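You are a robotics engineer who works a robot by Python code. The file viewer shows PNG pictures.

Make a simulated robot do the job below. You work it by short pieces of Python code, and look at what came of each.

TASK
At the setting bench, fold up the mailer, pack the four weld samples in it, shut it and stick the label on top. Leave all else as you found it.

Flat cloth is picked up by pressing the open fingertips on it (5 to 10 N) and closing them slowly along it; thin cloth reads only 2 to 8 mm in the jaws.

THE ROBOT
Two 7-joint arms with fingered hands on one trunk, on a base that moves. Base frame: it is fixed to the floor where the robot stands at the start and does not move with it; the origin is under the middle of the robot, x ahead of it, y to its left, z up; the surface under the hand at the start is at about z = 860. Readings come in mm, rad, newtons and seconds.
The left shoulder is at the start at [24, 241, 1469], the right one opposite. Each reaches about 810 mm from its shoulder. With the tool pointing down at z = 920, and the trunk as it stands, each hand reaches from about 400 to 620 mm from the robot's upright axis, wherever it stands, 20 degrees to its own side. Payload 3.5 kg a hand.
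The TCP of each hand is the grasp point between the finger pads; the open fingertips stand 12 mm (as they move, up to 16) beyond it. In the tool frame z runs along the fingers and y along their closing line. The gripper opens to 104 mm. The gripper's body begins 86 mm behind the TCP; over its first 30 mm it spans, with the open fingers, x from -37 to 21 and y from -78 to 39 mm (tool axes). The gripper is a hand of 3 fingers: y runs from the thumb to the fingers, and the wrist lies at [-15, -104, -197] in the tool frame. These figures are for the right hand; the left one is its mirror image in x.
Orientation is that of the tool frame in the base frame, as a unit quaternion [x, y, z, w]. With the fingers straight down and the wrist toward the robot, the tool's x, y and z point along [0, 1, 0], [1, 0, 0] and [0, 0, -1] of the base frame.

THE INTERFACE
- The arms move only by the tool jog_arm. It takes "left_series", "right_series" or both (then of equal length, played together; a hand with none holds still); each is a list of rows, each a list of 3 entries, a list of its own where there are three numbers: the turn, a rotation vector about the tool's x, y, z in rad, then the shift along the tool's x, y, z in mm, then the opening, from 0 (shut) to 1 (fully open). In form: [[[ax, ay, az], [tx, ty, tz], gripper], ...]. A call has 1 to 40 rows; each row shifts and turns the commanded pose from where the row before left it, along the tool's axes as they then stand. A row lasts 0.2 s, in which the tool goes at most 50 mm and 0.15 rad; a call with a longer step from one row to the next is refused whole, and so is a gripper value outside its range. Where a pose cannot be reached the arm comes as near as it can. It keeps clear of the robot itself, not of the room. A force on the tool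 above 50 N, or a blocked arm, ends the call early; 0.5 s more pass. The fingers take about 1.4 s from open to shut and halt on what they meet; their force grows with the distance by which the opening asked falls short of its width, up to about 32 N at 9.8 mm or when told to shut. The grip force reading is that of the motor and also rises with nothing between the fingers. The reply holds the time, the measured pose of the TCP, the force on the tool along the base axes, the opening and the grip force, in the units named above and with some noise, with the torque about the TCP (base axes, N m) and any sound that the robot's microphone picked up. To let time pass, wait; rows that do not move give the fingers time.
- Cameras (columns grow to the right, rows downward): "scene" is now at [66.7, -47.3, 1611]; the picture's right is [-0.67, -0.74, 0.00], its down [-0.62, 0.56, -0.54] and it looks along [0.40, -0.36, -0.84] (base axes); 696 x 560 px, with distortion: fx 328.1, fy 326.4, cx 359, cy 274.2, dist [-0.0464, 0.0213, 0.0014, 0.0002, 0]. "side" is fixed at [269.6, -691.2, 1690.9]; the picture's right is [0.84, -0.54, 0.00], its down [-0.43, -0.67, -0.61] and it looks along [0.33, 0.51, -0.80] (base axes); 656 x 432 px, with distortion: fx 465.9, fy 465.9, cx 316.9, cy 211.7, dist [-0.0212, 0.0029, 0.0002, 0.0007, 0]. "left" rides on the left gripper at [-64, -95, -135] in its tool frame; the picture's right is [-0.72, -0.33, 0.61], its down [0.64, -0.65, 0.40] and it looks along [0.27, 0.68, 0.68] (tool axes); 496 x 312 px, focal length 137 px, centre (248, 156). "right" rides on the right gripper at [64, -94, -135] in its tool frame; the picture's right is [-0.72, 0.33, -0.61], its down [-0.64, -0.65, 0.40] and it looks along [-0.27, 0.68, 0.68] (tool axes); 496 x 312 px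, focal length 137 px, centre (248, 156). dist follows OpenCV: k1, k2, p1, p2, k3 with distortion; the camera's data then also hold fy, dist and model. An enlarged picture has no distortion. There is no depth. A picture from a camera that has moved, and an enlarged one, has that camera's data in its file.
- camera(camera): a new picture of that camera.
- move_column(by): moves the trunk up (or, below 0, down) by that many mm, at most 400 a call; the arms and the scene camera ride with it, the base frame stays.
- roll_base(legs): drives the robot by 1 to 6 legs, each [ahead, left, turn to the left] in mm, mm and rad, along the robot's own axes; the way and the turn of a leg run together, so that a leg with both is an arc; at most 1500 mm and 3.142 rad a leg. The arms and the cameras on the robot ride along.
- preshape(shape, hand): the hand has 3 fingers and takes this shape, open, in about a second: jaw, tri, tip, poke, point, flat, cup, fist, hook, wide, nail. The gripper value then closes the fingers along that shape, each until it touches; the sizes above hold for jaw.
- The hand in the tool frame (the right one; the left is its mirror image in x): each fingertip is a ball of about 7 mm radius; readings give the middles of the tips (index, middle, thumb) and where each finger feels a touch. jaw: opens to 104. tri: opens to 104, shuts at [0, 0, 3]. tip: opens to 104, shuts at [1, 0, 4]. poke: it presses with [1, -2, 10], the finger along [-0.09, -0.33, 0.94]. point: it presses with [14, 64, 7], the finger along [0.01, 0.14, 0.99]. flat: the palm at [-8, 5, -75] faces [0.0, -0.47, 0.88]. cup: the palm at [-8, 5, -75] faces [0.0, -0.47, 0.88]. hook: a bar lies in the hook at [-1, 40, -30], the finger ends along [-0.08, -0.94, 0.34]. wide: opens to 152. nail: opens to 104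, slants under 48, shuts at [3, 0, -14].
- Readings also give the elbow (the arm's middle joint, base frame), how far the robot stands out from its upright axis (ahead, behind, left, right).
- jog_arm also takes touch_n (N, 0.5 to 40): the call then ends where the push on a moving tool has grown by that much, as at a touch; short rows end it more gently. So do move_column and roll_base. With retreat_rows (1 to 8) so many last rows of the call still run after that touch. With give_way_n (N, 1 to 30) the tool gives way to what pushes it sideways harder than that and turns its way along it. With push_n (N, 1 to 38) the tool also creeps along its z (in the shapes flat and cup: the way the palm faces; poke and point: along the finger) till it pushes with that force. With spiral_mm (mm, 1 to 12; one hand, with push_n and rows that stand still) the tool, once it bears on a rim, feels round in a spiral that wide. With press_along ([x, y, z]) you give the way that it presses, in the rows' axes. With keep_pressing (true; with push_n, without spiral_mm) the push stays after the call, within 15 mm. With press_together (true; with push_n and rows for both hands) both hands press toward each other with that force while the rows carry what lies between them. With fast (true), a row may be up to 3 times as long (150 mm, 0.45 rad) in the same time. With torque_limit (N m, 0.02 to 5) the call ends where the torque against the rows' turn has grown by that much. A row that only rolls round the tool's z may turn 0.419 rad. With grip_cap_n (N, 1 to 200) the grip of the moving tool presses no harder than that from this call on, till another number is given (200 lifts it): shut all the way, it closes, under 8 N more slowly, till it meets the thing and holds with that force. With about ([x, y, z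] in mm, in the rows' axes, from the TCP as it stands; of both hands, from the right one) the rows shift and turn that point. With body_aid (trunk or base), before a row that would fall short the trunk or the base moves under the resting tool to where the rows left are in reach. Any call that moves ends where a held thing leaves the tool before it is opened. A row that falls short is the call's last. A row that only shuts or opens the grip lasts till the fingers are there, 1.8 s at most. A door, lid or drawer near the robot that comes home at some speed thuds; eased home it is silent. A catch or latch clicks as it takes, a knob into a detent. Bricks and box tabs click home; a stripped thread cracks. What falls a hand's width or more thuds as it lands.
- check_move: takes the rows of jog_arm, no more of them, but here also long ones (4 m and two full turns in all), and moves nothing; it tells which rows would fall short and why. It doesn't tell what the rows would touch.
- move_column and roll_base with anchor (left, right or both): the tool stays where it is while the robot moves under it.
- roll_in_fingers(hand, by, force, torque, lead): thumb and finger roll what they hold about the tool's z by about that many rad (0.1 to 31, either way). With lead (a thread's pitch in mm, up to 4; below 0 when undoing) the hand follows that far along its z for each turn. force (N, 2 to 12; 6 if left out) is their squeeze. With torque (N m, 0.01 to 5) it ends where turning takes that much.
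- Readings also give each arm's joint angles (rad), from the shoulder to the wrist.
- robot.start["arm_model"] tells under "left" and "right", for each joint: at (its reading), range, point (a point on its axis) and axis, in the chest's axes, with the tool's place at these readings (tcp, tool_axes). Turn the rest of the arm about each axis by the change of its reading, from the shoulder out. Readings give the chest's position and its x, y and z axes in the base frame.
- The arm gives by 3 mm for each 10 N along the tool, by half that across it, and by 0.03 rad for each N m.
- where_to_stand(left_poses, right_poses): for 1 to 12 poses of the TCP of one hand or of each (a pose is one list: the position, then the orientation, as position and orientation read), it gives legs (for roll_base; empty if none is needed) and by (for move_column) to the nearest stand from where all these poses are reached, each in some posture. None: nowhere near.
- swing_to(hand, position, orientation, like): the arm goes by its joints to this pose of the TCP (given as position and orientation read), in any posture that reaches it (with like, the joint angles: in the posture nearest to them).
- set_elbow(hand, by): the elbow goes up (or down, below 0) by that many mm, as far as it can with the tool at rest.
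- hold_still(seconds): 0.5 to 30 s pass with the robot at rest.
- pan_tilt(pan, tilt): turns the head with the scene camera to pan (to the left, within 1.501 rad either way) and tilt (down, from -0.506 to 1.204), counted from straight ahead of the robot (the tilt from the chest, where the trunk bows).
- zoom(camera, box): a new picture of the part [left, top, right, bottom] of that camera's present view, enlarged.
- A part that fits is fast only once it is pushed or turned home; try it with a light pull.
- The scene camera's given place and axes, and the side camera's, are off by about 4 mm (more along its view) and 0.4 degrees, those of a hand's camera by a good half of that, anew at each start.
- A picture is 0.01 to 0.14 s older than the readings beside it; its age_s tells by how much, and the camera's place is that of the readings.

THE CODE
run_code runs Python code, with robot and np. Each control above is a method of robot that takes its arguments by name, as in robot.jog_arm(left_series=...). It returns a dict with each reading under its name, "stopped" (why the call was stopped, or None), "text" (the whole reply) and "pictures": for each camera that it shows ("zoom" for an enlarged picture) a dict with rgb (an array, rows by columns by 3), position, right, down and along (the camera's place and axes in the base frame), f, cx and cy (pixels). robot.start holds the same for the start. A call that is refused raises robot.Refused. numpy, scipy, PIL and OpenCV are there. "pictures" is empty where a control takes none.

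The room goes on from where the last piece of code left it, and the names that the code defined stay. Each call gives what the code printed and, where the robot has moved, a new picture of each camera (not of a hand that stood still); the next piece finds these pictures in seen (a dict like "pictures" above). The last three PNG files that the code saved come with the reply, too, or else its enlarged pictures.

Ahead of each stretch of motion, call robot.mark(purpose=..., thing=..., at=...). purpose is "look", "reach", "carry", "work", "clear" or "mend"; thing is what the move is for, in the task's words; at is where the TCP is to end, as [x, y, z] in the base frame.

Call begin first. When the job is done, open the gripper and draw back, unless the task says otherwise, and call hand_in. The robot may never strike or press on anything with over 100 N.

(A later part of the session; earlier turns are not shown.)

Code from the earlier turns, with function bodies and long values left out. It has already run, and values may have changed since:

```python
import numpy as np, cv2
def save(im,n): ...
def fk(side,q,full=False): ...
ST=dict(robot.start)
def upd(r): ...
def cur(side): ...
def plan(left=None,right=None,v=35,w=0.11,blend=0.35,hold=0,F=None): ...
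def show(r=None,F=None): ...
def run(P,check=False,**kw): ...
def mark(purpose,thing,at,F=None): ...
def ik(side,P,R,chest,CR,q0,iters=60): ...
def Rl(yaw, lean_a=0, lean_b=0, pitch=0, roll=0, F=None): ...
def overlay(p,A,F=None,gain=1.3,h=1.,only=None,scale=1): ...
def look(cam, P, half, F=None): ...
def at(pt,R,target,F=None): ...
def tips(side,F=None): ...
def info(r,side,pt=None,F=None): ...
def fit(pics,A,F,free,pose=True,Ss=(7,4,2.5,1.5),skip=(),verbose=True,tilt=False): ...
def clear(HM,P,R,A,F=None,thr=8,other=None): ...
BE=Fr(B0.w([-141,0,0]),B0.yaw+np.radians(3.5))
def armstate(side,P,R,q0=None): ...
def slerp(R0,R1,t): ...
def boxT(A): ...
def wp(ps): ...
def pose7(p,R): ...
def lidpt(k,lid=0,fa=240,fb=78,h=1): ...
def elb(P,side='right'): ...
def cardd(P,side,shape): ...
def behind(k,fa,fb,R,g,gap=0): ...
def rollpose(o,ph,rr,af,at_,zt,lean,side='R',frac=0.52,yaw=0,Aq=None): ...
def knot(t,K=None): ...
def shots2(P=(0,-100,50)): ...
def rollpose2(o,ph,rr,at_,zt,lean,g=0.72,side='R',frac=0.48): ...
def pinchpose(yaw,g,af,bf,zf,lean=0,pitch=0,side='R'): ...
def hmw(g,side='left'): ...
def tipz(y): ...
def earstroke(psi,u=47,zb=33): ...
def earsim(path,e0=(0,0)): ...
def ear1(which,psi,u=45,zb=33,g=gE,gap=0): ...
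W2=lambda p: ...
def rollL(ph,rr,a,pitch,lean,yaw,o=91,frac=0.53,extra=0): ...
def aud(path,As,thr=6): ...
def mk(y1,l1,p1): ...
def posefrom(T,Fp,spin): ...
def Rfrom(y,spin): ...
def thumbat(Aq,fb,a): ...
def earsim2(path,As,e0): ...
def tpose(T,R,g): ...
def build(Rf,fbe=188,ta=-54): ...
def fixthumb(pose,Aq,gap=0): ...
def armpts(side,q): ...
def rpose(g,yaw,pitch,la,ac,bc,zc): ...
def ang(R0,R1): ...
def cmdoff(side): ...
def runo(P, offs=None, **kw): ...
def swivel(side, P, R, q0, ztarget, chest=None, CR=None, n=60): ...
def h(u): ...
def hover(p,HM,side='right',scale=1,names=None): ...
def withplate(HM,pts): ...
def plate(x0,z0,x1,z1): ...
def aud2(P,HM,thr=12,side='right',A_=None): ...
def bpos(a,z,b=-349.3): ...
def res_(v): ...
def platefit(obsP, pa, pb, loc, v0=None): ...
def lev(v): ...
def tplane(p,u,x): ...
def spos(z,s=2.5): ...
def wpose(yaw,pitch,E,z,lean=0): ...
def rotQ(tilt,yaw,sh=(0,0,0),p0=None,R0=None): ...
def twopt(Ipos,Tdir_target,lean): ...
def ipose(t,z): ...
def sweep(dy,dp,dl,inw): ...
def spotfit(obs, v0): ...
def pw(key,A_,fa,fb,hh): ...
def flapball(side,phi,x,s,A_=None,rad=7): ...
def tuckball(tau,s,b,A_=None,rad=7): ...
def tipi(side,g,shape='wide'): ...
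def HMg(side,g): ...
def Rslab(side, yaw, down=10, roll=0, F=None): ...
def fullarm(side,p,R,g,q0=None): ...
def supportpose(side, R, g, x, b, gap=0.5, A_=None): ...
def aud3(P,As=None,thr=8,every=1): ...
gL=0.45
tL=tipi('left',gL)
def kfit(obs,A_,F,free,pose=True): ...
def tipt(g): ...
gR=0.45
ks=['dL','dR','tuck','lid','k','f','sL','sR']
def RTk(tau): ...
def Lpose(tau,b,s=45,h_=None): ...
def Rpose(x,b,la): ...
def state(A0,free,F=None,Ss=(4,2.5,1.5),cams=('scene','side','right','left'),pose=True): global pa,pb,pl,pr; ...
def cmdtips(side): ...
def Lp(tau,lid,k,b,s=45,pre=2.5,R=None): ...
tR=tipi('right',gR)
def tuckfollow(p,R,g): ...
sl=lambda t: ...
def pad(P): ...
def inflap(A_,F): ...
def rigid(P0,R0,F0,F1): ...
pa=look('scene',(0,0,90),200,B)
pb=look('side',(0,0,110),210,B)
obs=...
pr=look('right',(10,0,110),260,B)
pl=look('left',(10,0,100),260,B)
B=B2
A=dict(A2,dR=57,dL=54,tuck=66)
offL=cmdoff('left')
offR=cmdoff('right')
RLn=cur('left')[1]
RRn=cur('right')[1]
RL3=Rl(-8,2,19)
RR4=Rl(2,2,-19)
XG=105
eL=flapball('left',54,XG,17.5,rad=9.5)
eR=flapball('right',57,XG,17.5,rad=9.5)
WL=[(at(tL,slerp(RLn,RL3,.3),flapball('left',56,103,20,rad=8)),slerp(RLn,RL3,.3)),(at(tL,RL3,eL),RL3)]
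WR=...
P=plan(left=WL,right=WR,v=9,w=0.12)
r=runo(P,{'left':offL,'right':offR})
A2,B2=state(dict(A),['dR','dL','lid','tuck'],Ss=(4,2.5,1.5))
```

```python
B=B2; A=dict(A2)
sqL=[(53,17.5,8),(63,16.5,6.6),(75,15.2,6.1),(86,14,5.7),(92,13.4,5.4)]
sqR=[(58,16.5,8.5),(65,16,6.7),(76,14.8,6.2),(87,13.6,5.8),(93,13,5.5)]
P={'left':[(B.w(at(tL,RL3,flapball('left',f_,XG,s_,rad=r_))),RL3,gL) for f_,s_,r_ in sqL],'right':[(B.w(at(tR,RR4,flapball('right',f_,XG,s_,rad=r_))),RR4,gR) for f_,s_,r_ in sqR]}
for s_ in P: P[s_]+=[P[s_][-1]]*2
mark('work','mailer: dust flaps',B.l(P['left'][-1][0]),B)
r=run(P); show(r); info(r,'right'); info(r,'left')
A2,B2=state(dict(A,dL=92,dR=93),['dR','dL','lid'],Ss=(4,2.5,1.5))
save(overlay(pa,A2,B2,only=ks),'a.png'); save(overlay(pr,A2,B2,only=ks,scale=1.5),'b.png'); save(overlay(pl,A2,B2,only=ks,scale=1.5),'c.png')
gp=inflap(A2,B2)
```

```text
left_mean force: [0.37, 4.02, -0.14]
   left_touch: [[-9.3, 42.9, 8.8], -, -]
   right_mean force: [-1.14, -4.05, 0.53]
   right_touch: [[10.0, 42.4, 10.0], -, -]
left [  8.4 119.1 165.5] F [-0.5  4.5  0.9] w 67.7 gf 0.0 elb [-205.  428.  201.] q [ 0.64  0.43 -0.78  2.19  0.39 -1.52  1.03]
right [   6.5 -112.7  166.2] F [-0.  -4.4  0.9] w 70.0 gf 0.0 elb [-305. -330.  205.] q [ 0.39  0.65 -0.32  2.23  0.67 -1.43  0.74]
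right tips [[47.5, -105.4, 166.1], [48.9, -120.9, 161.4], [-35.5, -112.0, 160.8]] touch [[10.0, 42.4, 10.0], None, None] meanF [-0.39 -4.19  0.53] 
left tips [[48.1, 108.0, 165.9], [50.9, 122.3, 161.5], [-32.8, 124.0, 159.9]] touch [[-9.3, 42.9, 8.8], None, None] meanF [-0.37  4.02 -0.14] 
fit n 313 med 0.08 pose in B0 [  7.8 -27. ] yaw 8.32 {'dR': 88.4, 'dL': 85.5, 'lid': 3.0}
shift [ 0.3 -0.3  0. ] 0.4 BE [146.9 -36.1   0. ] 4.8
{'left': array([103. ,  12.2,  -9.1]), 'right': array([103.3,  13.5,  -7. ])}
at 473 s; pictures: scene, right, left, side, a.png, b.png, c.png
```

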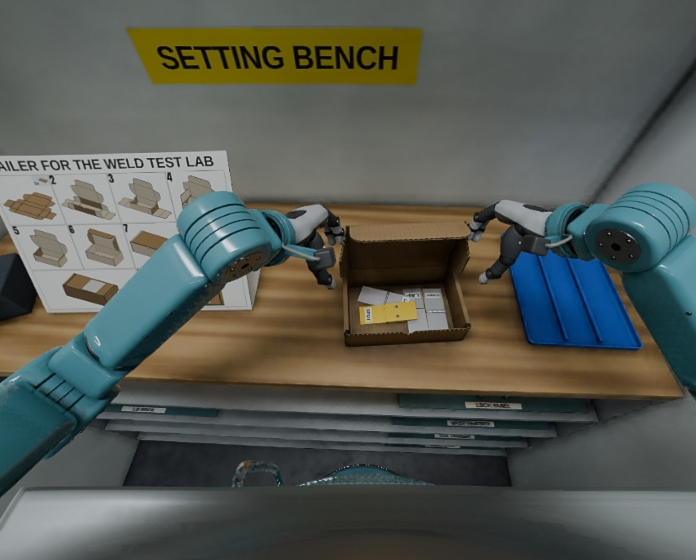

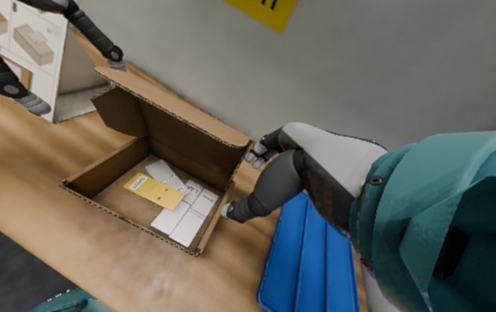

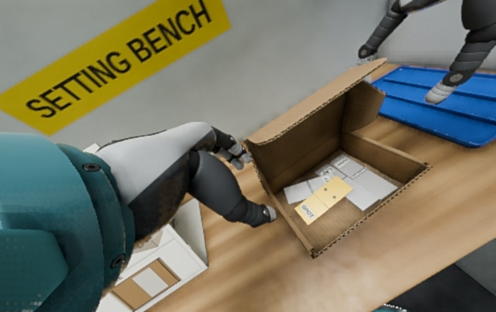

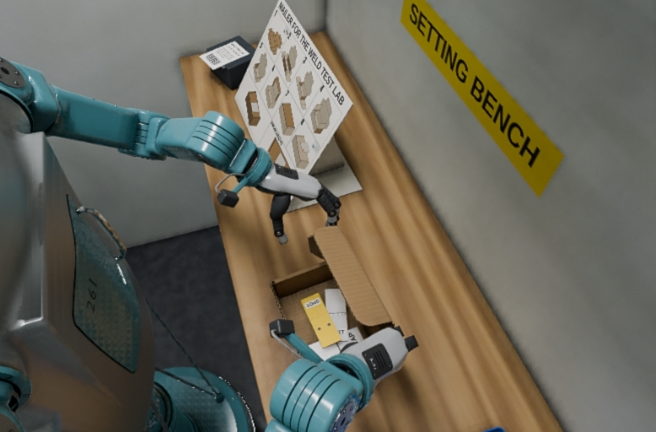

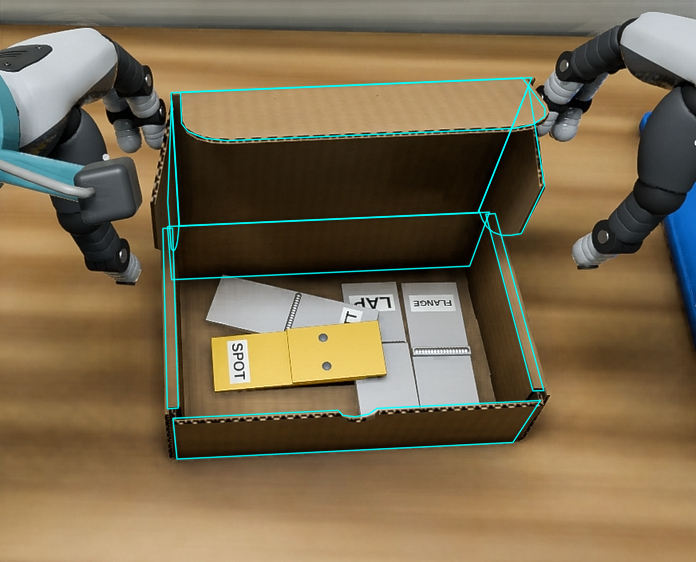

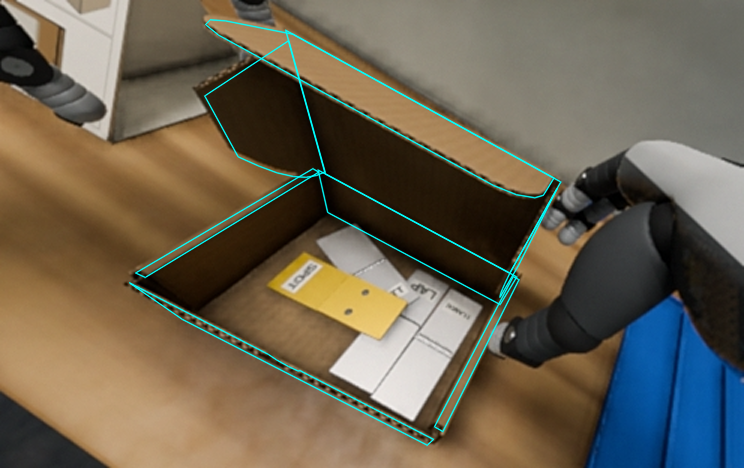

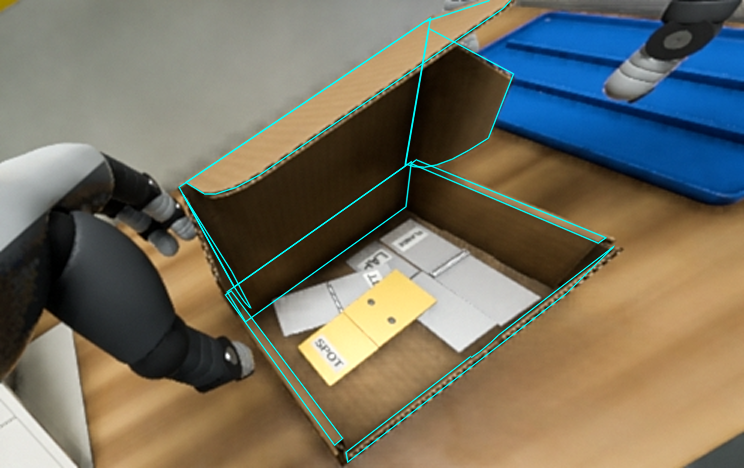

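```python
B=B2; A=dict(A2,dL=90,dR=90)
offL=cmdoff('left'); offR=cmdoff('right'); print((offL@B.R).round(1),(offR@B.R).round(1))
c0={'left':(cur('left')[0]+offL,cur('left')[1]),'right':(cur('right')[0]+offR,cur('right')[1])}
def gpt(k,lid,x,s=12.5): 
    q=pw('dL',dict(A,k=k,lid=lid,dL=90),129.3+x,97+s,1); return np.array([q[0],0,q[2]])
g0=gpt(A['k'],A['lid'],103.2)
def both(k,lid,x,inL,inR):
    d=gpt(k,lid,x)-g0
    return {'left':(c0['left'][0]+B.R@(d+[0,-inL,0]),c0['left'][1],gL),'right':(c0['right'][0]+B.R@(d+[0,inR,0]),c0['right'][1],gR)}
seq=[(90.5,3,103.2,2.5,0),(90.5,3.7,103,5,0.5),(90.7,5.5,102.3,5.5,0.7),(91,7.5,101.7,5.5,0.7)]
L_=[both(*s_) for s_ in seq+[seq[-1]]*2]; P={s_:[x[s_] for x in L_] for s_ in('left','right')}
mark('work','mailer: lid',B.l(both(94,48,101,5.5,0.7)['left'][0]),B)
r=runo(P,{'left':offL,'right':offR}); show(r); info(r,'right'); info(r,'left')
A2,B2=state(dict(A,lid=7,k=91),['dR','dL','lid'],Ss=(4,2.5,1.5))
save(overlay(pa,A2,B2,only=ks),'a.png'); save(overlay(pr,A2,B2,only=ks,scale=1.5),'b.png'); save(overlay(pl,A2,B2,only=ks,scale=1.5),'c.png')
gp=inflap(A2,B2)
```

```text
[-1.2 -3.2  1.6] [-0.4  1.7  0.6]
   left_mean force: [1.08, 6.9, 2.09]
   left_touch: [[-9.3, 44.7, 11.1], -, -]
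   right_mean force: [-1.09, -5.7, 1.82]
   right_touch: [[9.7, 44.9, 10.4], -, -]
left [  0.2 114.3 163.7] F [-0.7  7.8  3.4] w 68.0 gf 0.0 elb [-204.  424.  198.] q [ 0.62  0.42 -0.8   2.22  0.35 -1.53  1.05]
right [  -4.5 -111.7  165. ] F [ 1.2 -5.6  2.7] w 70.1 gf 0.0 elb [-316. -334.  201.] q [ 0.35  0.66 -0.31  2.26  0.65 -1.42  0.76]
right tips [[37.4, -104.5, 165.1], [37.8, -120.4, 160.3], [-46.5, -110.5, 159.5]] touch [[9.7, 44.9, 10.4], None, None] meanF [-0.08 -5.8   1.82] 
left tips [[41.6, 101.2, 165.4], [42.7, 117.6, 159.9], [-41.0, 119.3, 157.9]] touch [[-9.3, 44.7, 11.1], None, None] meanF [-0.14  6.98  2.09] 
fit n 350 med 0.05 pose in B0 [  8.6 -28.6] yaw 8.11 {'dR': 93.1, 'dL': 89.3, 'lid': 6.9}
shift [ 0.6 -1.6  0. ] -0.2 BE [147.6 -37.7   0. ] 4.6
{'left': array([104.1,  10.6,  -4.9]), 'right': array([104.2,  13.5,  -5.4])}
at 474 s; pictures: scene, right, left, side, a.png, b.png, c.png
```

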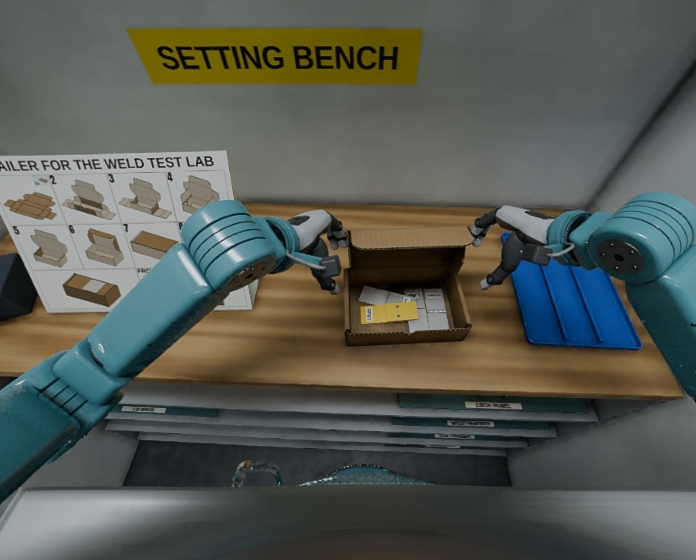

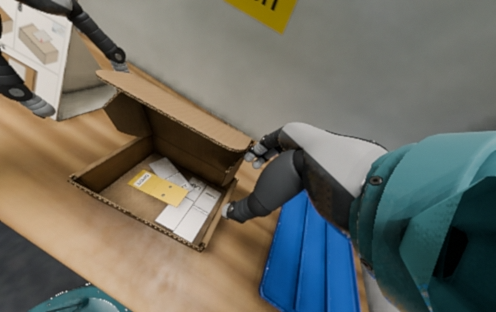

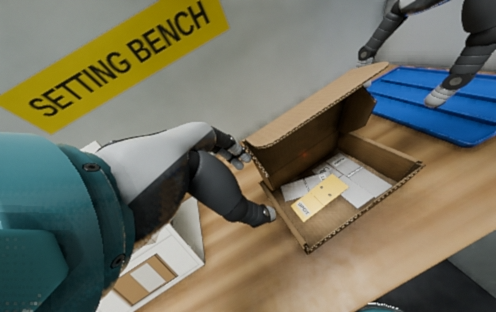

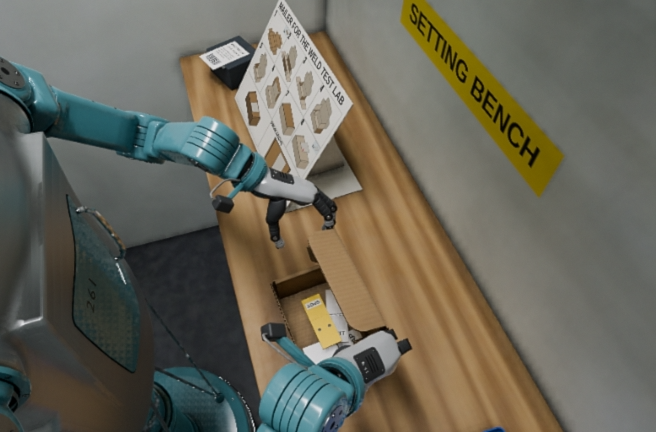

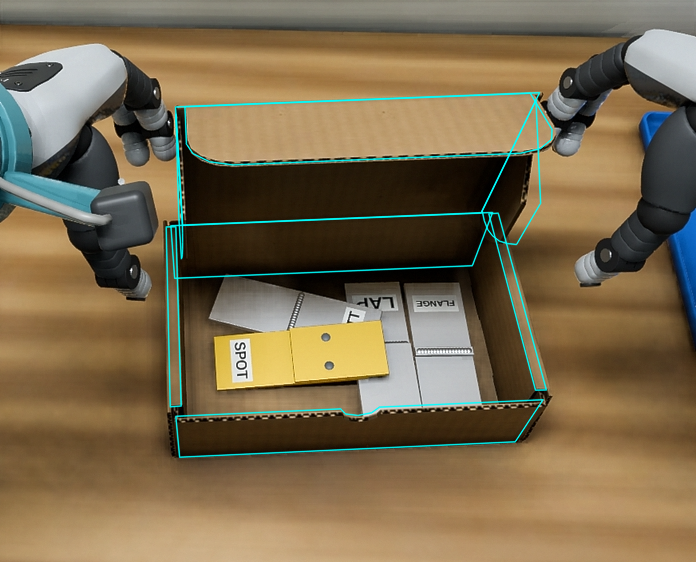

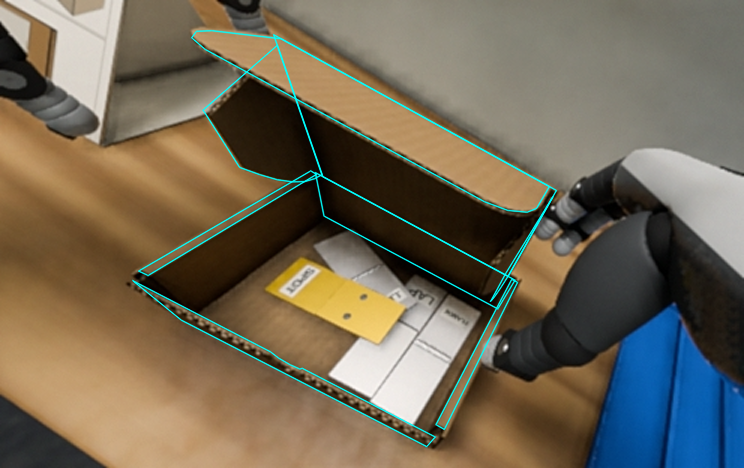

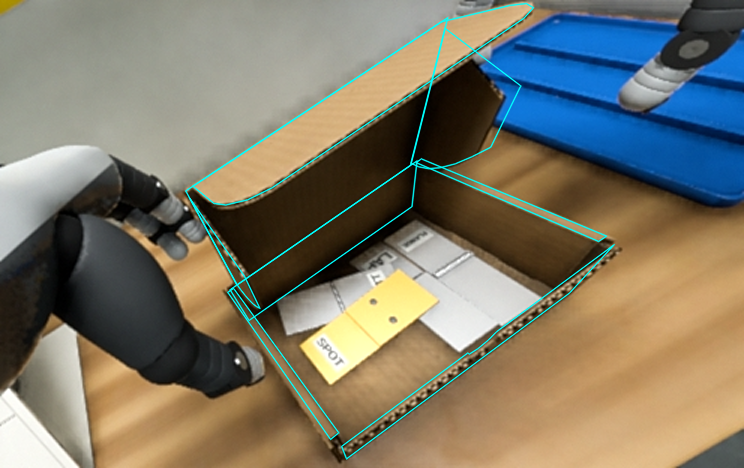

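```python
offL=cmdoff('left'); offR=cmdoff('right')
seq=[(91.5,10,102,5.6,0.5),(92.5,13.5,102.2,5.7,0.4),(93.5,17.5,102.2,5.7,0.3),(94,22,102.2,5.7,0.3),(94,26,102.2,5.7,0.3)]
L_=[both(*s_) for s_ in seq+[seq[-1]]*2]; P={s_:[x[s_] for x in L_] for s_ in('left','right')}
Bk=B
r=runo(P,{'left':offL,'right':offR}); show(r); info(r,'right'); info(r,'left')
A2,B2=state(dict(A2,lid=25,k=93,dR=100),['dR','dL','lid','k'],F=B2,Ss=(5,3,2,1.5))
save(overlay(pa,A2,B2,only=ks),'a.png'); save(overlay(pr,A2,B2,only=ks,scale=1.5),'b.png'); save(overlay(pl,A2,B2,only=ks,scale=1.5),'c.png')
gp=inflap(A2,B2)
```

```text
left_mean force: [0.54, 0.78, 0.23]
   left_touch: [[-10.6, 41.6, 9.2], -, -]
   right_mean force: [-0.05, -0.77, 0.11]
   right_touch: [[12.9, 44.2, 7.1], -, -]
left [-38.7 111.2 147.4] F [-0.6  0.8  1. ] w 67.7 gf 0.1 elb [-229.  434.  185.] q [ 0.53  0.45 -0.84  2.32  0.28 -1.54  1.08]
right [ -42.  -109.9  146.9] F [ 0.1 -0.6  0.6] w 69.3 gf 0.1 elb [-353. -344.  199.] q [ 0.19  0.7  -0.27  2.37  0.64 -1.37  0.78]
right tips [[-0.9, -101.2, 147.4], [0.4, -117.8, 142.0], [-84.0, -109.4, 141.6]] touch [[12.9, 44.2, 7.1], None, None] meanF [ 0.09 -0.77  0.11] 
left tips [[0.8, 97.9, 147.9], [3.8, 113.3, 143.3], [-79.8, 117.2, 141.9]] touch [[-10.6, 41.6, 9.2], None, None] meanF [0.4  0.86 0.23] 
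fit n 213 med 0.55 pose in B0 [  3.7 -28.3] yaw 9.65 {'dR': 104.1, 'dL': 89.5, 'lid': 29.1, 'k': 89.9}
shift [-4.2 -0.6  0. ] 1.3 BE [142.7 -37.1   0. ] 6.2
{'left': array([102.3,  11.1,  -0.3]), 'right': array([104.9,  15.5,  -6.6])}
at 476 s; pictures: scene, right, left, side, a.png, b.png, c.png
```

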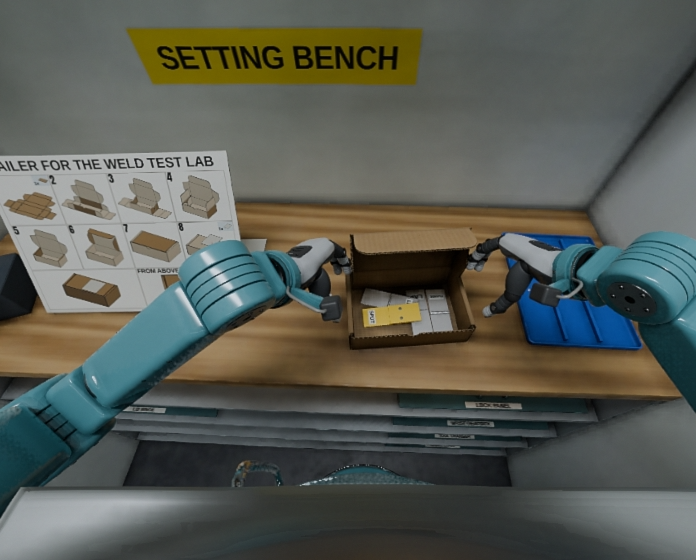

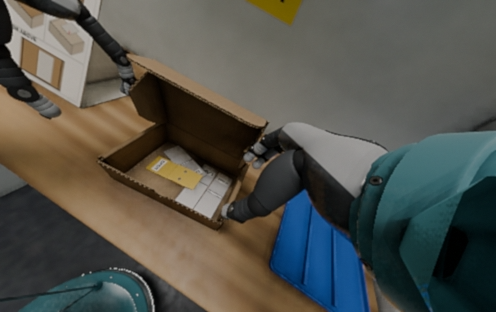

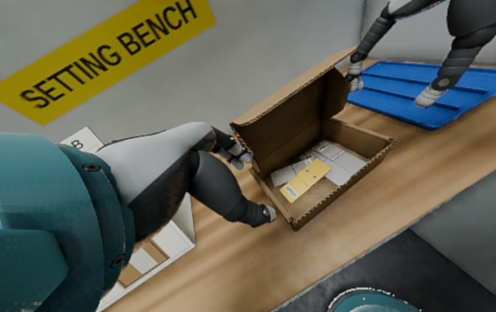

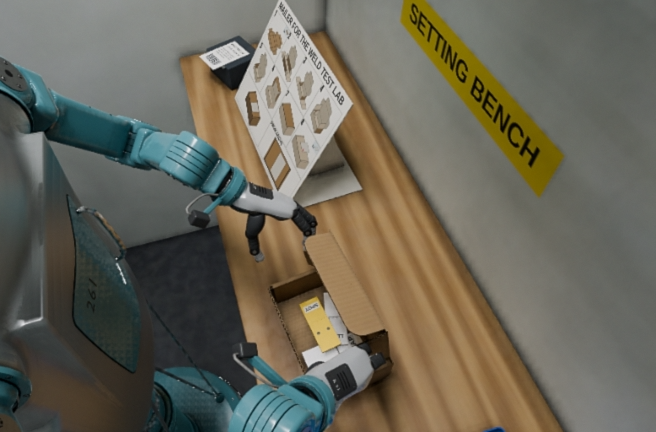

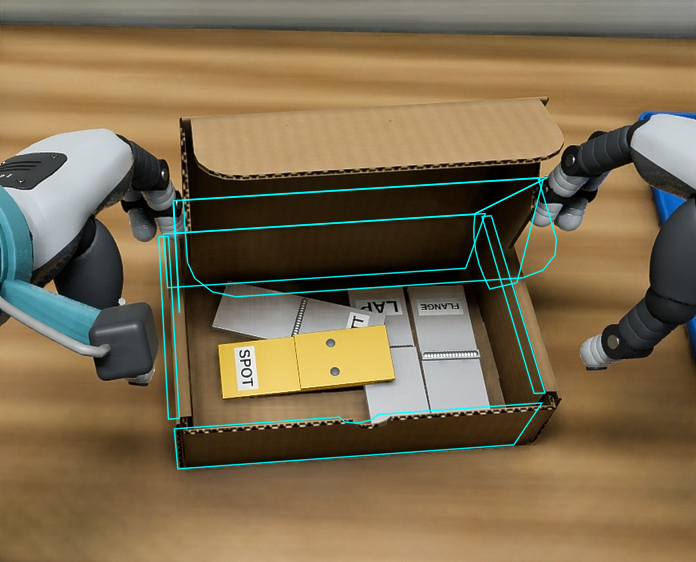

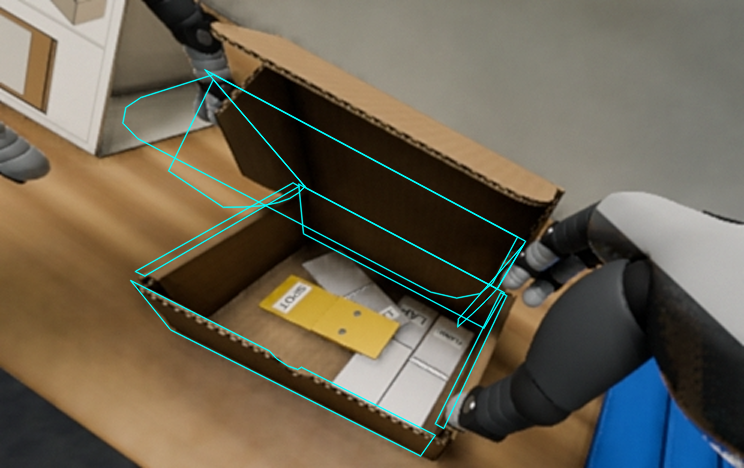

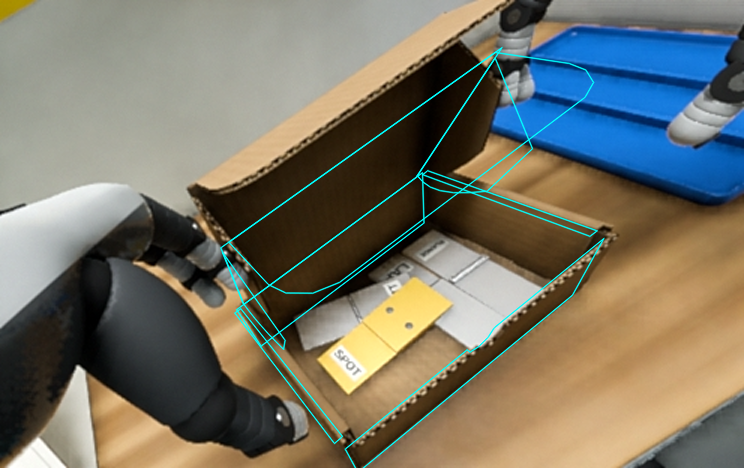

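```python
obs=[(pa,'f',(-129.5,-104.5),(555,408)),(pa,'f',(-66.5,-104.5),(532,443)),(pa,'f',(-129.5,104.5),(178,430)),(pa,'f',(-66.5,104.5),(185,467)),(pa,'lid',(259,97),(181,119)),(pa,'lid',(259,-97),(547,99)),(pa,'tuck',(316.5,0),(376,167)),
(pr,'dL',(234,150.5),(217/1.5,113/1.5)),(pr,'dL',(187,150.5),(243/1.5,174/1.5)),(pl,'dR',(234,-150.5),(501/1.5,90/1.5)),(pl,'dR',(187,-150.5),(484/1.5,150/1.5)),(pl,'lid',(259,97),(189/1.5,186/1.5))]
A2,B2=kfit(obs,dict(A,dL=90,dR=100,lid=7,k=92),B,['dL','dR','lid','k','tuck'])
A2,B2=fit([pa,pb,pr,pl],A2,B2,['dL','dR','lid','k','tuck','f'],True,(3,2,1.5)); print(B.l(B2.o).round(1),np.degrees(B2.yaw-B.yaw),BE.l(B2.o),np.degrees(B2.yaw-BE.yaw))
save(overlay(pa,A2,B2,only=ks),'a.png'); save(overlay(pr,A2,B2,only=ks,scale=1.5),'b.png'); save(overlay(pl,A2,B2,only=ks,scale=1.5),'c.png')
_=inflap(A2,B2); print(tips('left',B2)[0],tips('right',B2)[0])
```

```text
res [-1. -1. -5.  3.  3. -1.  1.  1.  0. -1. -0.  0.  5.  0. -1. -0.  1.  0.  1. -2. -1.  1. -1.  1.] {'dL': np.float64(90.3), 'dR': np.float64(102.0), 'lid': np.float64(12.0), 'k': np.float64(87.5), 'tuck': np.float64(63.2)} [-5.9 -7.2  0. ] 0.5
fit n 345 med 0.11 pose in B0 [  3.7 -35. ] yaw 9.58 {'dL': 92.2, 'dR': 102.0, 'lid': -3.8, 'k': 98.4, 'tuck': 69.3, 'f': 88.7}
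[-5.3 -7.2  0. ] 1.254423520713112 [142.2523 -43.7308   0.    ] 6.076831331453064
{'left': array([88.4, 41.6, -8.6]), 'right': array([88.4, 47.6, -6.2])}
[  8.4 105.  147.9] [  2.3 -94.1 147.4]
at 476 s; pictures: a.png, b.png, c.png
```

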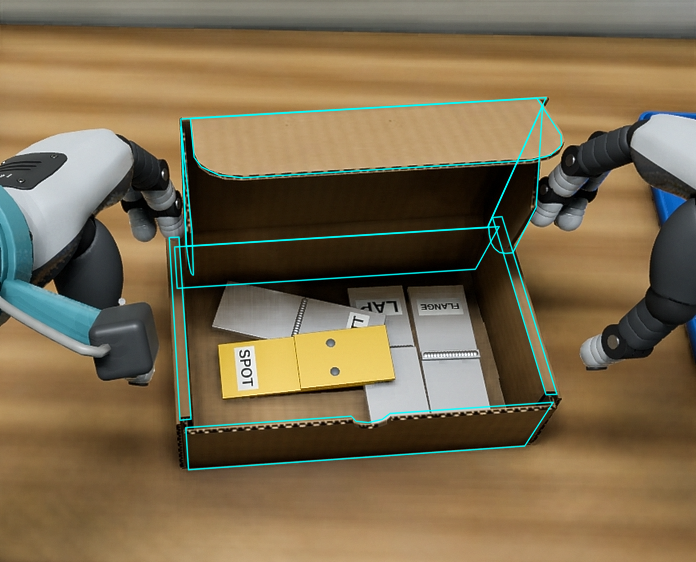

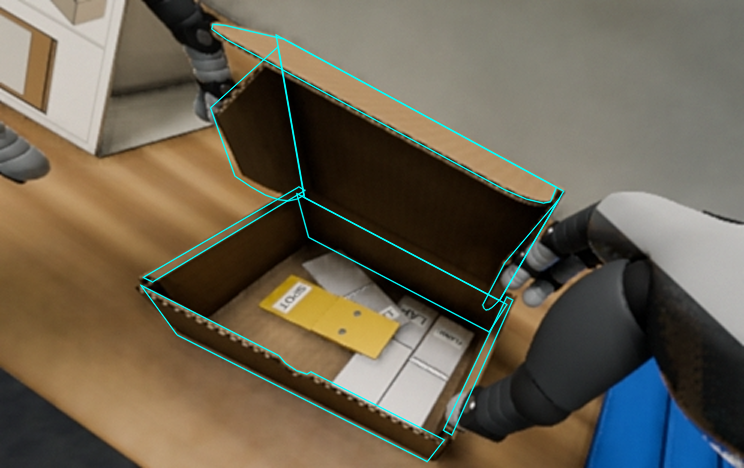

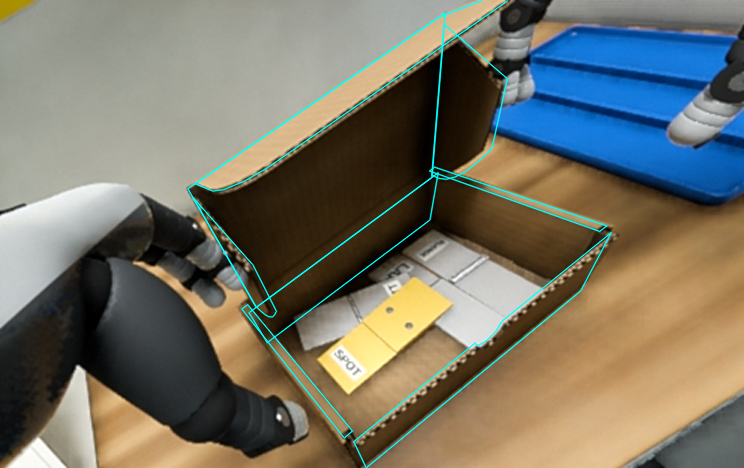

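```python
A3,B3=fit([pa,pb,pr,pl],dict(A2,k=91,lid=7.2,tuck=65),B2,['dL','dR','lid','tuck'],True,(2.5,1.5)); print(B2.l(B3.o).round(1))
B=B3; A=dict(A3); gp=inflap(A,B)
def two(T_,I_,lean=0):
    # right hand (wide) with thumb ball at T_ and index ball at I_ (box frame); lean: wrist toward the robot
    d=np.array(I_)-np.array(T_); L=np.linalg.norm(d); g=(np.sqrt(L*L-36)-15)/152
    ti_,tt_=tipi('right',g),tipt(g); u=(ti_-tt_)/np.linalg.norm(ti_-tt_); e=d/L
    zd=np.array([np.sin(np.radians(lean)),0,-np.cos(np.radians(lean))])
    def fr(a_,b_): b_=b_-a_*(a_@b_); b_/=np.linalg.norm(b_); return np.c_[a_,b_,np.cross(a_,b_)]
    Rm=fr(e,zd)@fr(u,np.array([0,0,1.])).T
    return (B.w(np.array(T_)-Rm@tt_),B.R@Rm,g)
def Rhold(k,lid,phi=94,x=92,s=32,xi=110,bi=-25,lean=0,rad=6.0,radi=6.0):
    A_=dict(A,k=k,lid=lid); return two(flapball('right',phi,x,s,A_,rad=rad),pw('lid',A_,129.3+xi,bi,-radi),lean)
q=None
for k_,l_,le in[(91,7,0),(93,20,5),(94,33,10),(94,46,15)]:
    p,R,g=Rhold(k_,l_,lean=le); H,q,e,J=fullarm('right',p,R,g,q)
    print(round(g,3),round(e),q.round(2),'elb',BE.l(J[3]).round(0),'wr',BE.l(J[5]).round(0),clear(H,p,R,dict(A,k=k_,lid=l_,dR=94),thr=8))
```

```text
fit n 326 med 0.04 pose in B0 [  3.6 -35. ] yaw 9.63 {'dL': 92.8, 'dR': 100.0, 'lid': 7.1, 'tuck': 66.0}
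[-0.1 -0.   0. ]
{'left': array([91.3, 44.1, -9.2]), 'right': array([91.7, 50.6, -4.9])}
0.48 0 [ 0.68  0.71 -0.56  1.82  1.39 -1.11 -0.52] elb [ -78. -399.  247.] wr [ 147. -253.  327.] {'index/lid': -1.9, 'index/tuck': -1.8, 'indextip/lid': -1.5, 'thumb/dR': -1.1, 'thumb/tuck': 4.9, 'thumbtip/dR': -2.3}
0.48 0 [ 0.5   0.78 -0.49  1.93  1.47 -0.97 -0.69] elb [-117. -418.  237.] wr [ 111. -270.  300.] {'index/lid': -0.4, 'index/tuck': 1.1, 'indextip/lid': -1.5, 'thumb/dR': -0.7, 'thumbtip/dR': -2.3}
0.48 0 [ 0.34  0.82 -0.43  1.97  1.58 -0.87 -0.92] elb [-149. -427.  229.] wr [  87. -283.  270.] {'index/lid': 0.6, 'index/tuck': 3.8, 'indextip/lid': -1.5, 'thumb/dR': -0.5, 'thumbtip/dR': -2.3}
0.48 0 [ 0.23  0.81 -0.39  1.96  1.7  -0.83 -1.2 ] elb [-172. -428.  221.] wr [  72. -293.  240.] {'index/lid': 1.4, 'index/tuck': 6.3, 'indextip/lid': -1.5, 'thumb/dR': -0.3, 'thumbtip/dR': -2.3}
at 476 s; pictures: none, as the robot has not moved
```

```python
kw=dict(x=101,s=29,xi=108,bi=-33)
p1,R1_,g1=Rhold(91,7.1,lean=-2,**kw); print(g1)
tR1=tipi('right',g1); tT1=tipt(g1)
pre=flapball('right',58,101,33,rad=9.5); print(pre, B.l(p1+R1_@tT1), 'index then',B.l(B.w(at(tT1,R1_,pre))+R1_@tR1))
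RRn=cur('right')[1]; sl=lambda t: slerp(RRn,R1_,t)
WR=[(at(tR,sl(.03),(6,-117,151)),sl(.03),gR),(at(tR,sl(.15),(24,-142,165)),sl(.15),gR),(at(tR,sl(.45),(72,-132,180)),sl(.45),gR),(at(tR1,sl(.85),(78,-78,176)),sl(.85),g1),(at(tT1,R1_,pre),R1_,g1)]
P=plan(right=WR,v=22)
aud3(P,[dict(A,dR=max(59,92-16*i)) for i in range(len(P['right']))],thr=10)
low=[Rhold(k_,l_,lean=le,**kw) for k_,l_,le in[(91,7,-2),(93,20,3),(94,33,8),(94,46,12)]]
print(elb({'right':P['right']+low}).round(0)[:,1]); run(P,check=True)
```

```text
0.41492593504752745
[  29.0327 -123.3918  160.6452] [  22.0488 -101.96    159.6378] index then [ 64.1015 -54.4304 172.7069]
0 r [ -37. -111.  148.] e0 q4 2.36 q6 -1.34 {'index/dR': 1.8, 'indextip/dR': -0.2}
1 r [ -33. -127.  151.] e0 q4 2.33 q6 -1.30 {'index/dR': 4.1, 'indextip/dR': 1.8, 'wall': (-424, -267)}
2 r [ -23. -143.  158.] e0 q4 2.26 q6 -1.25 {'index/dR': 7.4, 'indextip/dR': 5.1, 'wall': (-435, -287)}
3 r [  -9. -154.  165.] e0 q4 2.18 q6 -1.22 {'wall': (-440, -301)}
4 r [   9. -155.  169.] e0 q4 2.09 q6 -1.21 {'wall': (-438, -306)}
5 r [  26. -155.  173.] e0 q4 2.00 q6 -1.21 {'wall': (-432, -310)}
6 r [  37. -150.  175.] e0 q4 1.93 q6 -1.22 {'wall': (-426, -308)}
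7 r [  44. -141.  175.] e0 q4 1.88 q6 -1.23 {'wall': (-419, -303)}
8 r [  49. -131.  174.] e0 q4 1.83 q6 -1.24 {}
9 r [  54. -120.  173.] e0 q4 1.79 q6 -1.26 {}
10 r [  56. -108.  172.] e0 q4 1.76 q6 -1.28 {}
11 r [ 52. -97. 171.] e0 q4 1.75 q6 -1.30 {'indextip/lid': 9.8, 'thumb/dR': 8.3, 'thumbtip/dR': 7.3}
12 r [ 49. -91. 170.] e0 q4 1.76 q6 -1.30 {'index/lid': 6.7, 'index/tuck': 7.8, 'indextip/lid': 5.6, 'thumb/dR': 3.3, 'thumbtip/dR': 2.3}
[-413. -424. -435. -440. -438. -432. -426. -419. -411. -402. -394. -390. -387. -381. -404. -418. -423.]
13 rows; every row is in reach
right fingertips at the last pose, as now bent (base frame): [[525.0, -482.0, 1032.0], [539.0, -493.0, 1031.0], [477.0, -550.0, 1020.0]]
at 476 s; pictures: scene, side
```

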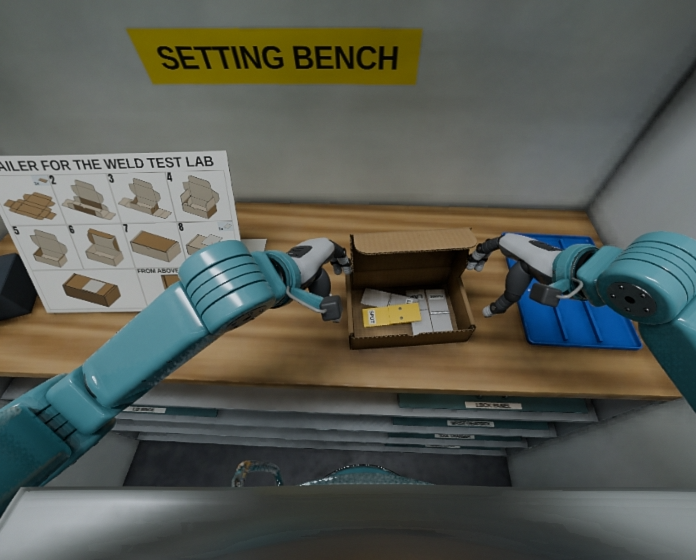

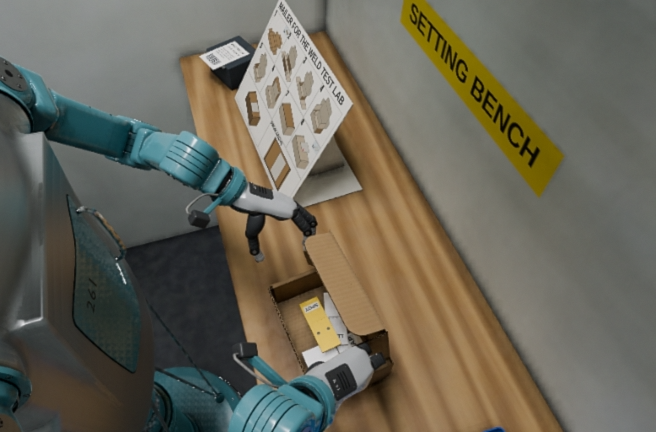

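```python
print(BE.l(ST['right_elbow']))
def lowered(side,dz):
    p,R=cur(side); q=np.array(ST[side+'_joint angles'],float); ch=np.array(ST['chest position']); CR=np.array(ST['chest axes']).T
    q,e,J=ik(side,p,R,ch,CR,q); z0=J[3][2]
    for it in range(200):
        pp,T_,pts,axs=fk(side,q,True); Jm=np.vstack([np.cross(axs,pp-pts).T/200,axs.T]); nv=np.linalg.svd(Jm)[2][-1]
        z=[ik(side,p,R,ch,CR,q+s_*0.02*nv) for s_ in(1,-1)]; z.sort(key=lambda x:x[2][3][2]); q,e,J=z[0]
        if J[3][2]<z0+dz: break
    return q,J
for dz in(-20,-35,-50):
    q,J=lowered('right',dz); o=[]
    for p_,R_,_ in P['right']+low:
        q,e,el=armstate('right',p_,R_,q); o.append(round(BE.l(B.w(el))[1]))
    print(dz,BE.l(J[3]).round(0),o,q.round(2))
```

```text
[-176.0401 -408.3009  198.9   ]
-20 [-185. -379.  178.] [-386, -397, -408, -415, -415, -412, -407, -401, -394, -387, -380, -376, -373, -366, -387, -399, -403] [ 0.18  0.69 -0.24  2.03  1.44 -1.   -0.96]
-35 [-189. -355.  164.] [-361, -372, -384, -392, -394, -393, -389, -385, -379, -373, -366, -363, -360, -353, -371, -382, -385] [ 0.15  0.61 -0.17  2.03  1.4  -1.08 -0.97]
-50 [-193. -323.  149.] [-329, -340, -352, -362, -365, -366, -365, -362, -357, -352, -347, -344, -342, -334, -349, -357, -360] [ 0.14  0.5  -0.09  2.03  1.35 -1.2  -1.  ]
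at 476 s; pictures: none, as the robot has not moved
```

```python
mark('reach','mailer: lid',WR[-1][0],B)
r=upd(robot.set_elbow(hand='right',by=-35)); print(BE.l(ST['right_elbow']).round(0), tips('right')[0])
P=plan(right=WR,v=22)
r=run({'right':P['right'][:2]}); print(BE.l(ST['right_elbow']).round(0))
if BE.l(ST['right_elbow'])[1]>-400:
    r=runo({'right':P['right'][2:]},{'right':cmdoff('right')})
show(r); info(r,'right'); info(r,'left'); print(BE.l(ST['right_elbow']).round(0))
A2,B2=state(dict(A,dR=60),['dR','dL','lid'],Ss=(5,3,2,1.5))
save(overlay(pa,A2,B2,only=ks),'a.png'); save(overlay(pr,A2,B2,only=ks,scale=1.5),'b.png'); save(overlay(pl,A2,B2,only=ks,scale=1.5),'c.png')
```

```text
[-187. -358.  162.] [  2.2 -95.7 146.8]
[-189. -372.  177.]
   left_touch: [[-11.6, 44.2, 9.8], -, -]
left [-30.5 119.4 147.3] F [0.9 0.7 0.7] w 67.7 gf 0.1 elb [-214.  446.  185.] q [ 0.53  0.45 -0.84  2.32  0.28 -1.54  1.08]
right [ 50.4 -88.5 169.2] F [ 0.5  0.2 -0.5] w 62.3 gf 0.1 elb [-241. -293.  226.] q [ 0.67  0.54 -0.36  1.76  1.23 -1.44 -0.52]
right tips [[64.4, -52.2, 171.1], [80.6, -60.6, 170.9], [30.0, -121.1, 160.9]] touch None meanF None 
left tips [[7.6, 104.7, 148.5], [12.1, 120.6, 143.2], [-71.5, 126.3, 141.7]] touch [[-11.6, 44.2, 9.8], None, None] meanF None 
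[ -66. -360.  226.]
fit n 321 med 0.38 pose in B0 [  3.3 -34.9] yaw 9.74 {'dR': 62.8, 'dL': 94.3, 'lid': 6.3}
shift [-0.3  0.1  0. ] 0.1 BE [141.9 -43.7   0. ] 6.2
at 480 s; pictures: scene, right, side, a.png, b.png, c.png
```

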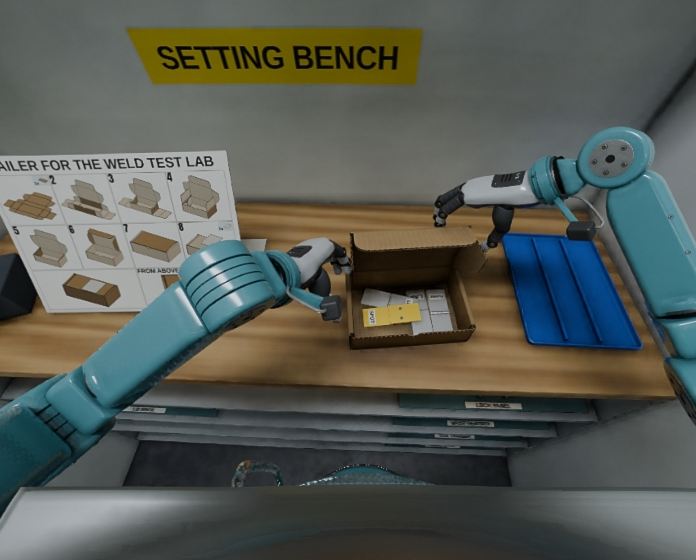

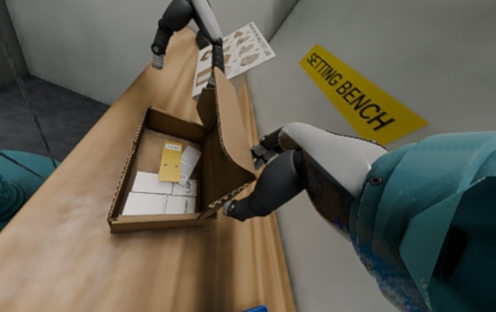

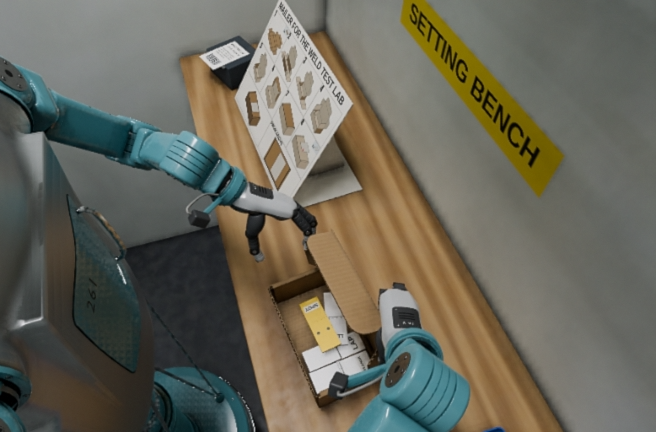

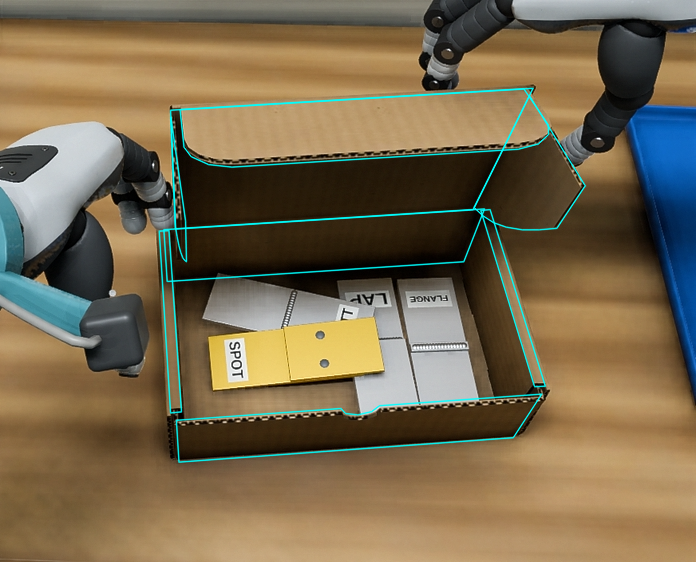

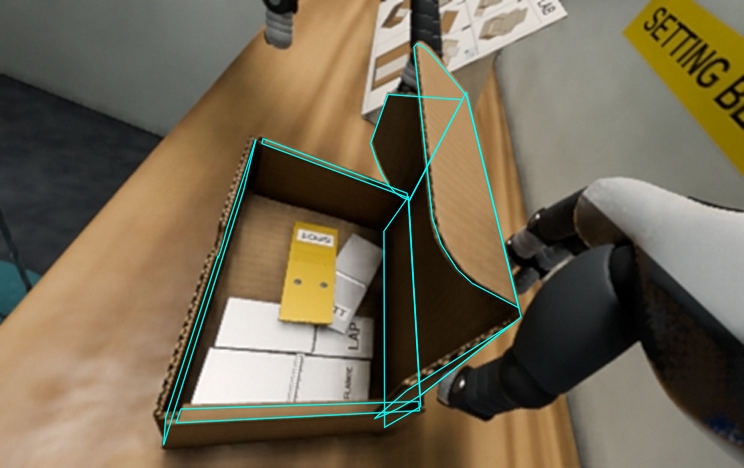

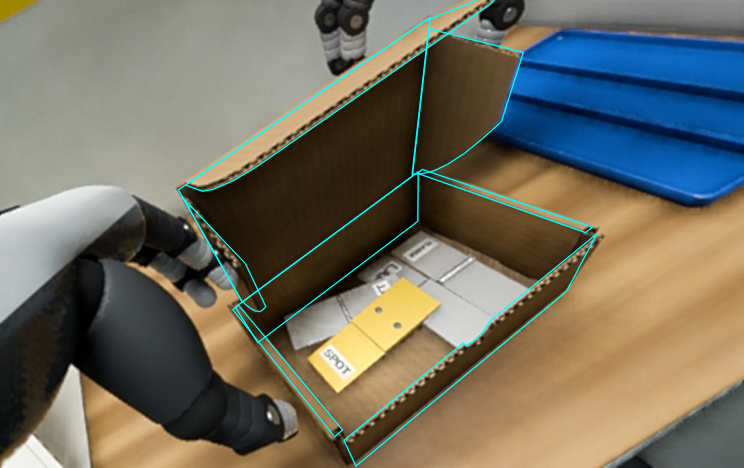

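```python
B=B2; A=dict(A2,dL=93,tuck=65)
p1,R1_,g1=Rhold(91,A['lid'],phi=95,lean=-2,radi=7,**kw)
sq=[(63,32.5,7.5),(73,31.3,6.6),(84,30.2,6.2),(92,29.4,6),(95,29,6)]
P={'right':[(B.w(at(tT1,R1_,flapball('right',f_,101,s_,rad=r_))),R1_,g1) for f_,s_,r_ in sq]}; P['right']+=[P['right'][-1]]*2
mark('work','mailer: right dust flap',B.l(p1),B)
r=run(P); show(r); info(r,'right'); info(r,'left'); print(BE.l(ST['right_elbow']).round(0))
A2,B2=state(dict(A,dR=94),['dR','dL','lid'],Ss=(5,3,2,1.5))
save(overlay(pa,A2,B2,only=ks),'a.png'); save(overlay(pr,A2,B2,only=ks,scale=1.5),'b.png'); save(overlay(pl,A2,B2,only=ks,scale=1.5),'c.png')
def inpan(k,side,i,A_,F): return (np.linalg.inv(boxT(A_)[k])@np.r_[tips(side,F)[i],1])[:3].round(1)
print(inpan('dR','right',2,A2,B2)-[129.3,-97,0],inpan('lid','right',0,A2,B2)-[129.3,0,0],inpan('dL','left',0,A2,B2)-[129.3,97,0])
```

```text
left_mean force: [-0.22, 0.92, -0.25]
   left_touch: [[-10.7, 44.4, 8.3], -, -]
   right_mean force: [0.68, -1.89, 0.43]
   right_touch: [[10.5, 35.9, 4.7], -, [3.0, -34.6, 3.3]]
left [-30.2 119.1 147.3] F [-0.4  1.3  0.1] w 67.9 gf 0.1 elb [-213.  447.  185.] q [ 0.53  0.45 -0.84  2.32  0.28 -1.54  1.08]
right [ 43.9 -71.9 170.4] F [ 0.9 -1.7  0.2] w 64.4 gf 9.7 elb [-241. -280.  218.] q [ 0.65  0.51 -0.36  1.81  1.18 -1.44 -0.46]
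right tips [[58.5, -35.9, 172.4], [73.3, -45.1, 172.1], [23.1, -104.6, 161.6]] touch [[10.5, 35.9, 4.7], None, [3.0, -34.6, 3.3]] meanF [ 0.96 -1.77  0.43] 
left tips [[8.0, 104.3, 148.4], [12.4, 120.2, 143.1], [-71.1, 126.1, 141.9]] touch [[-10.7, 44.4, 8.3], None, None] meanF [-0.36  0.88 -0.25] 
[ -67. -348.  218.]
fit n 298 med 0.08 pose in B0 [  2.8 -35.3] yaw 9.4 {'dR': 99.9, 'dL': 93.3, 'lid': 6.9}
shift [-0.5 -0.3  0. ] -0.3 BE [141.4 -44.    0. ] 5.9
[102.5 -25.7 -10.8] [108.4 -35.3  -7.8] [91.7 44.9 -9.2]
at 483 s; pictures: scene, right, side, a.png, b.png, c.png
```

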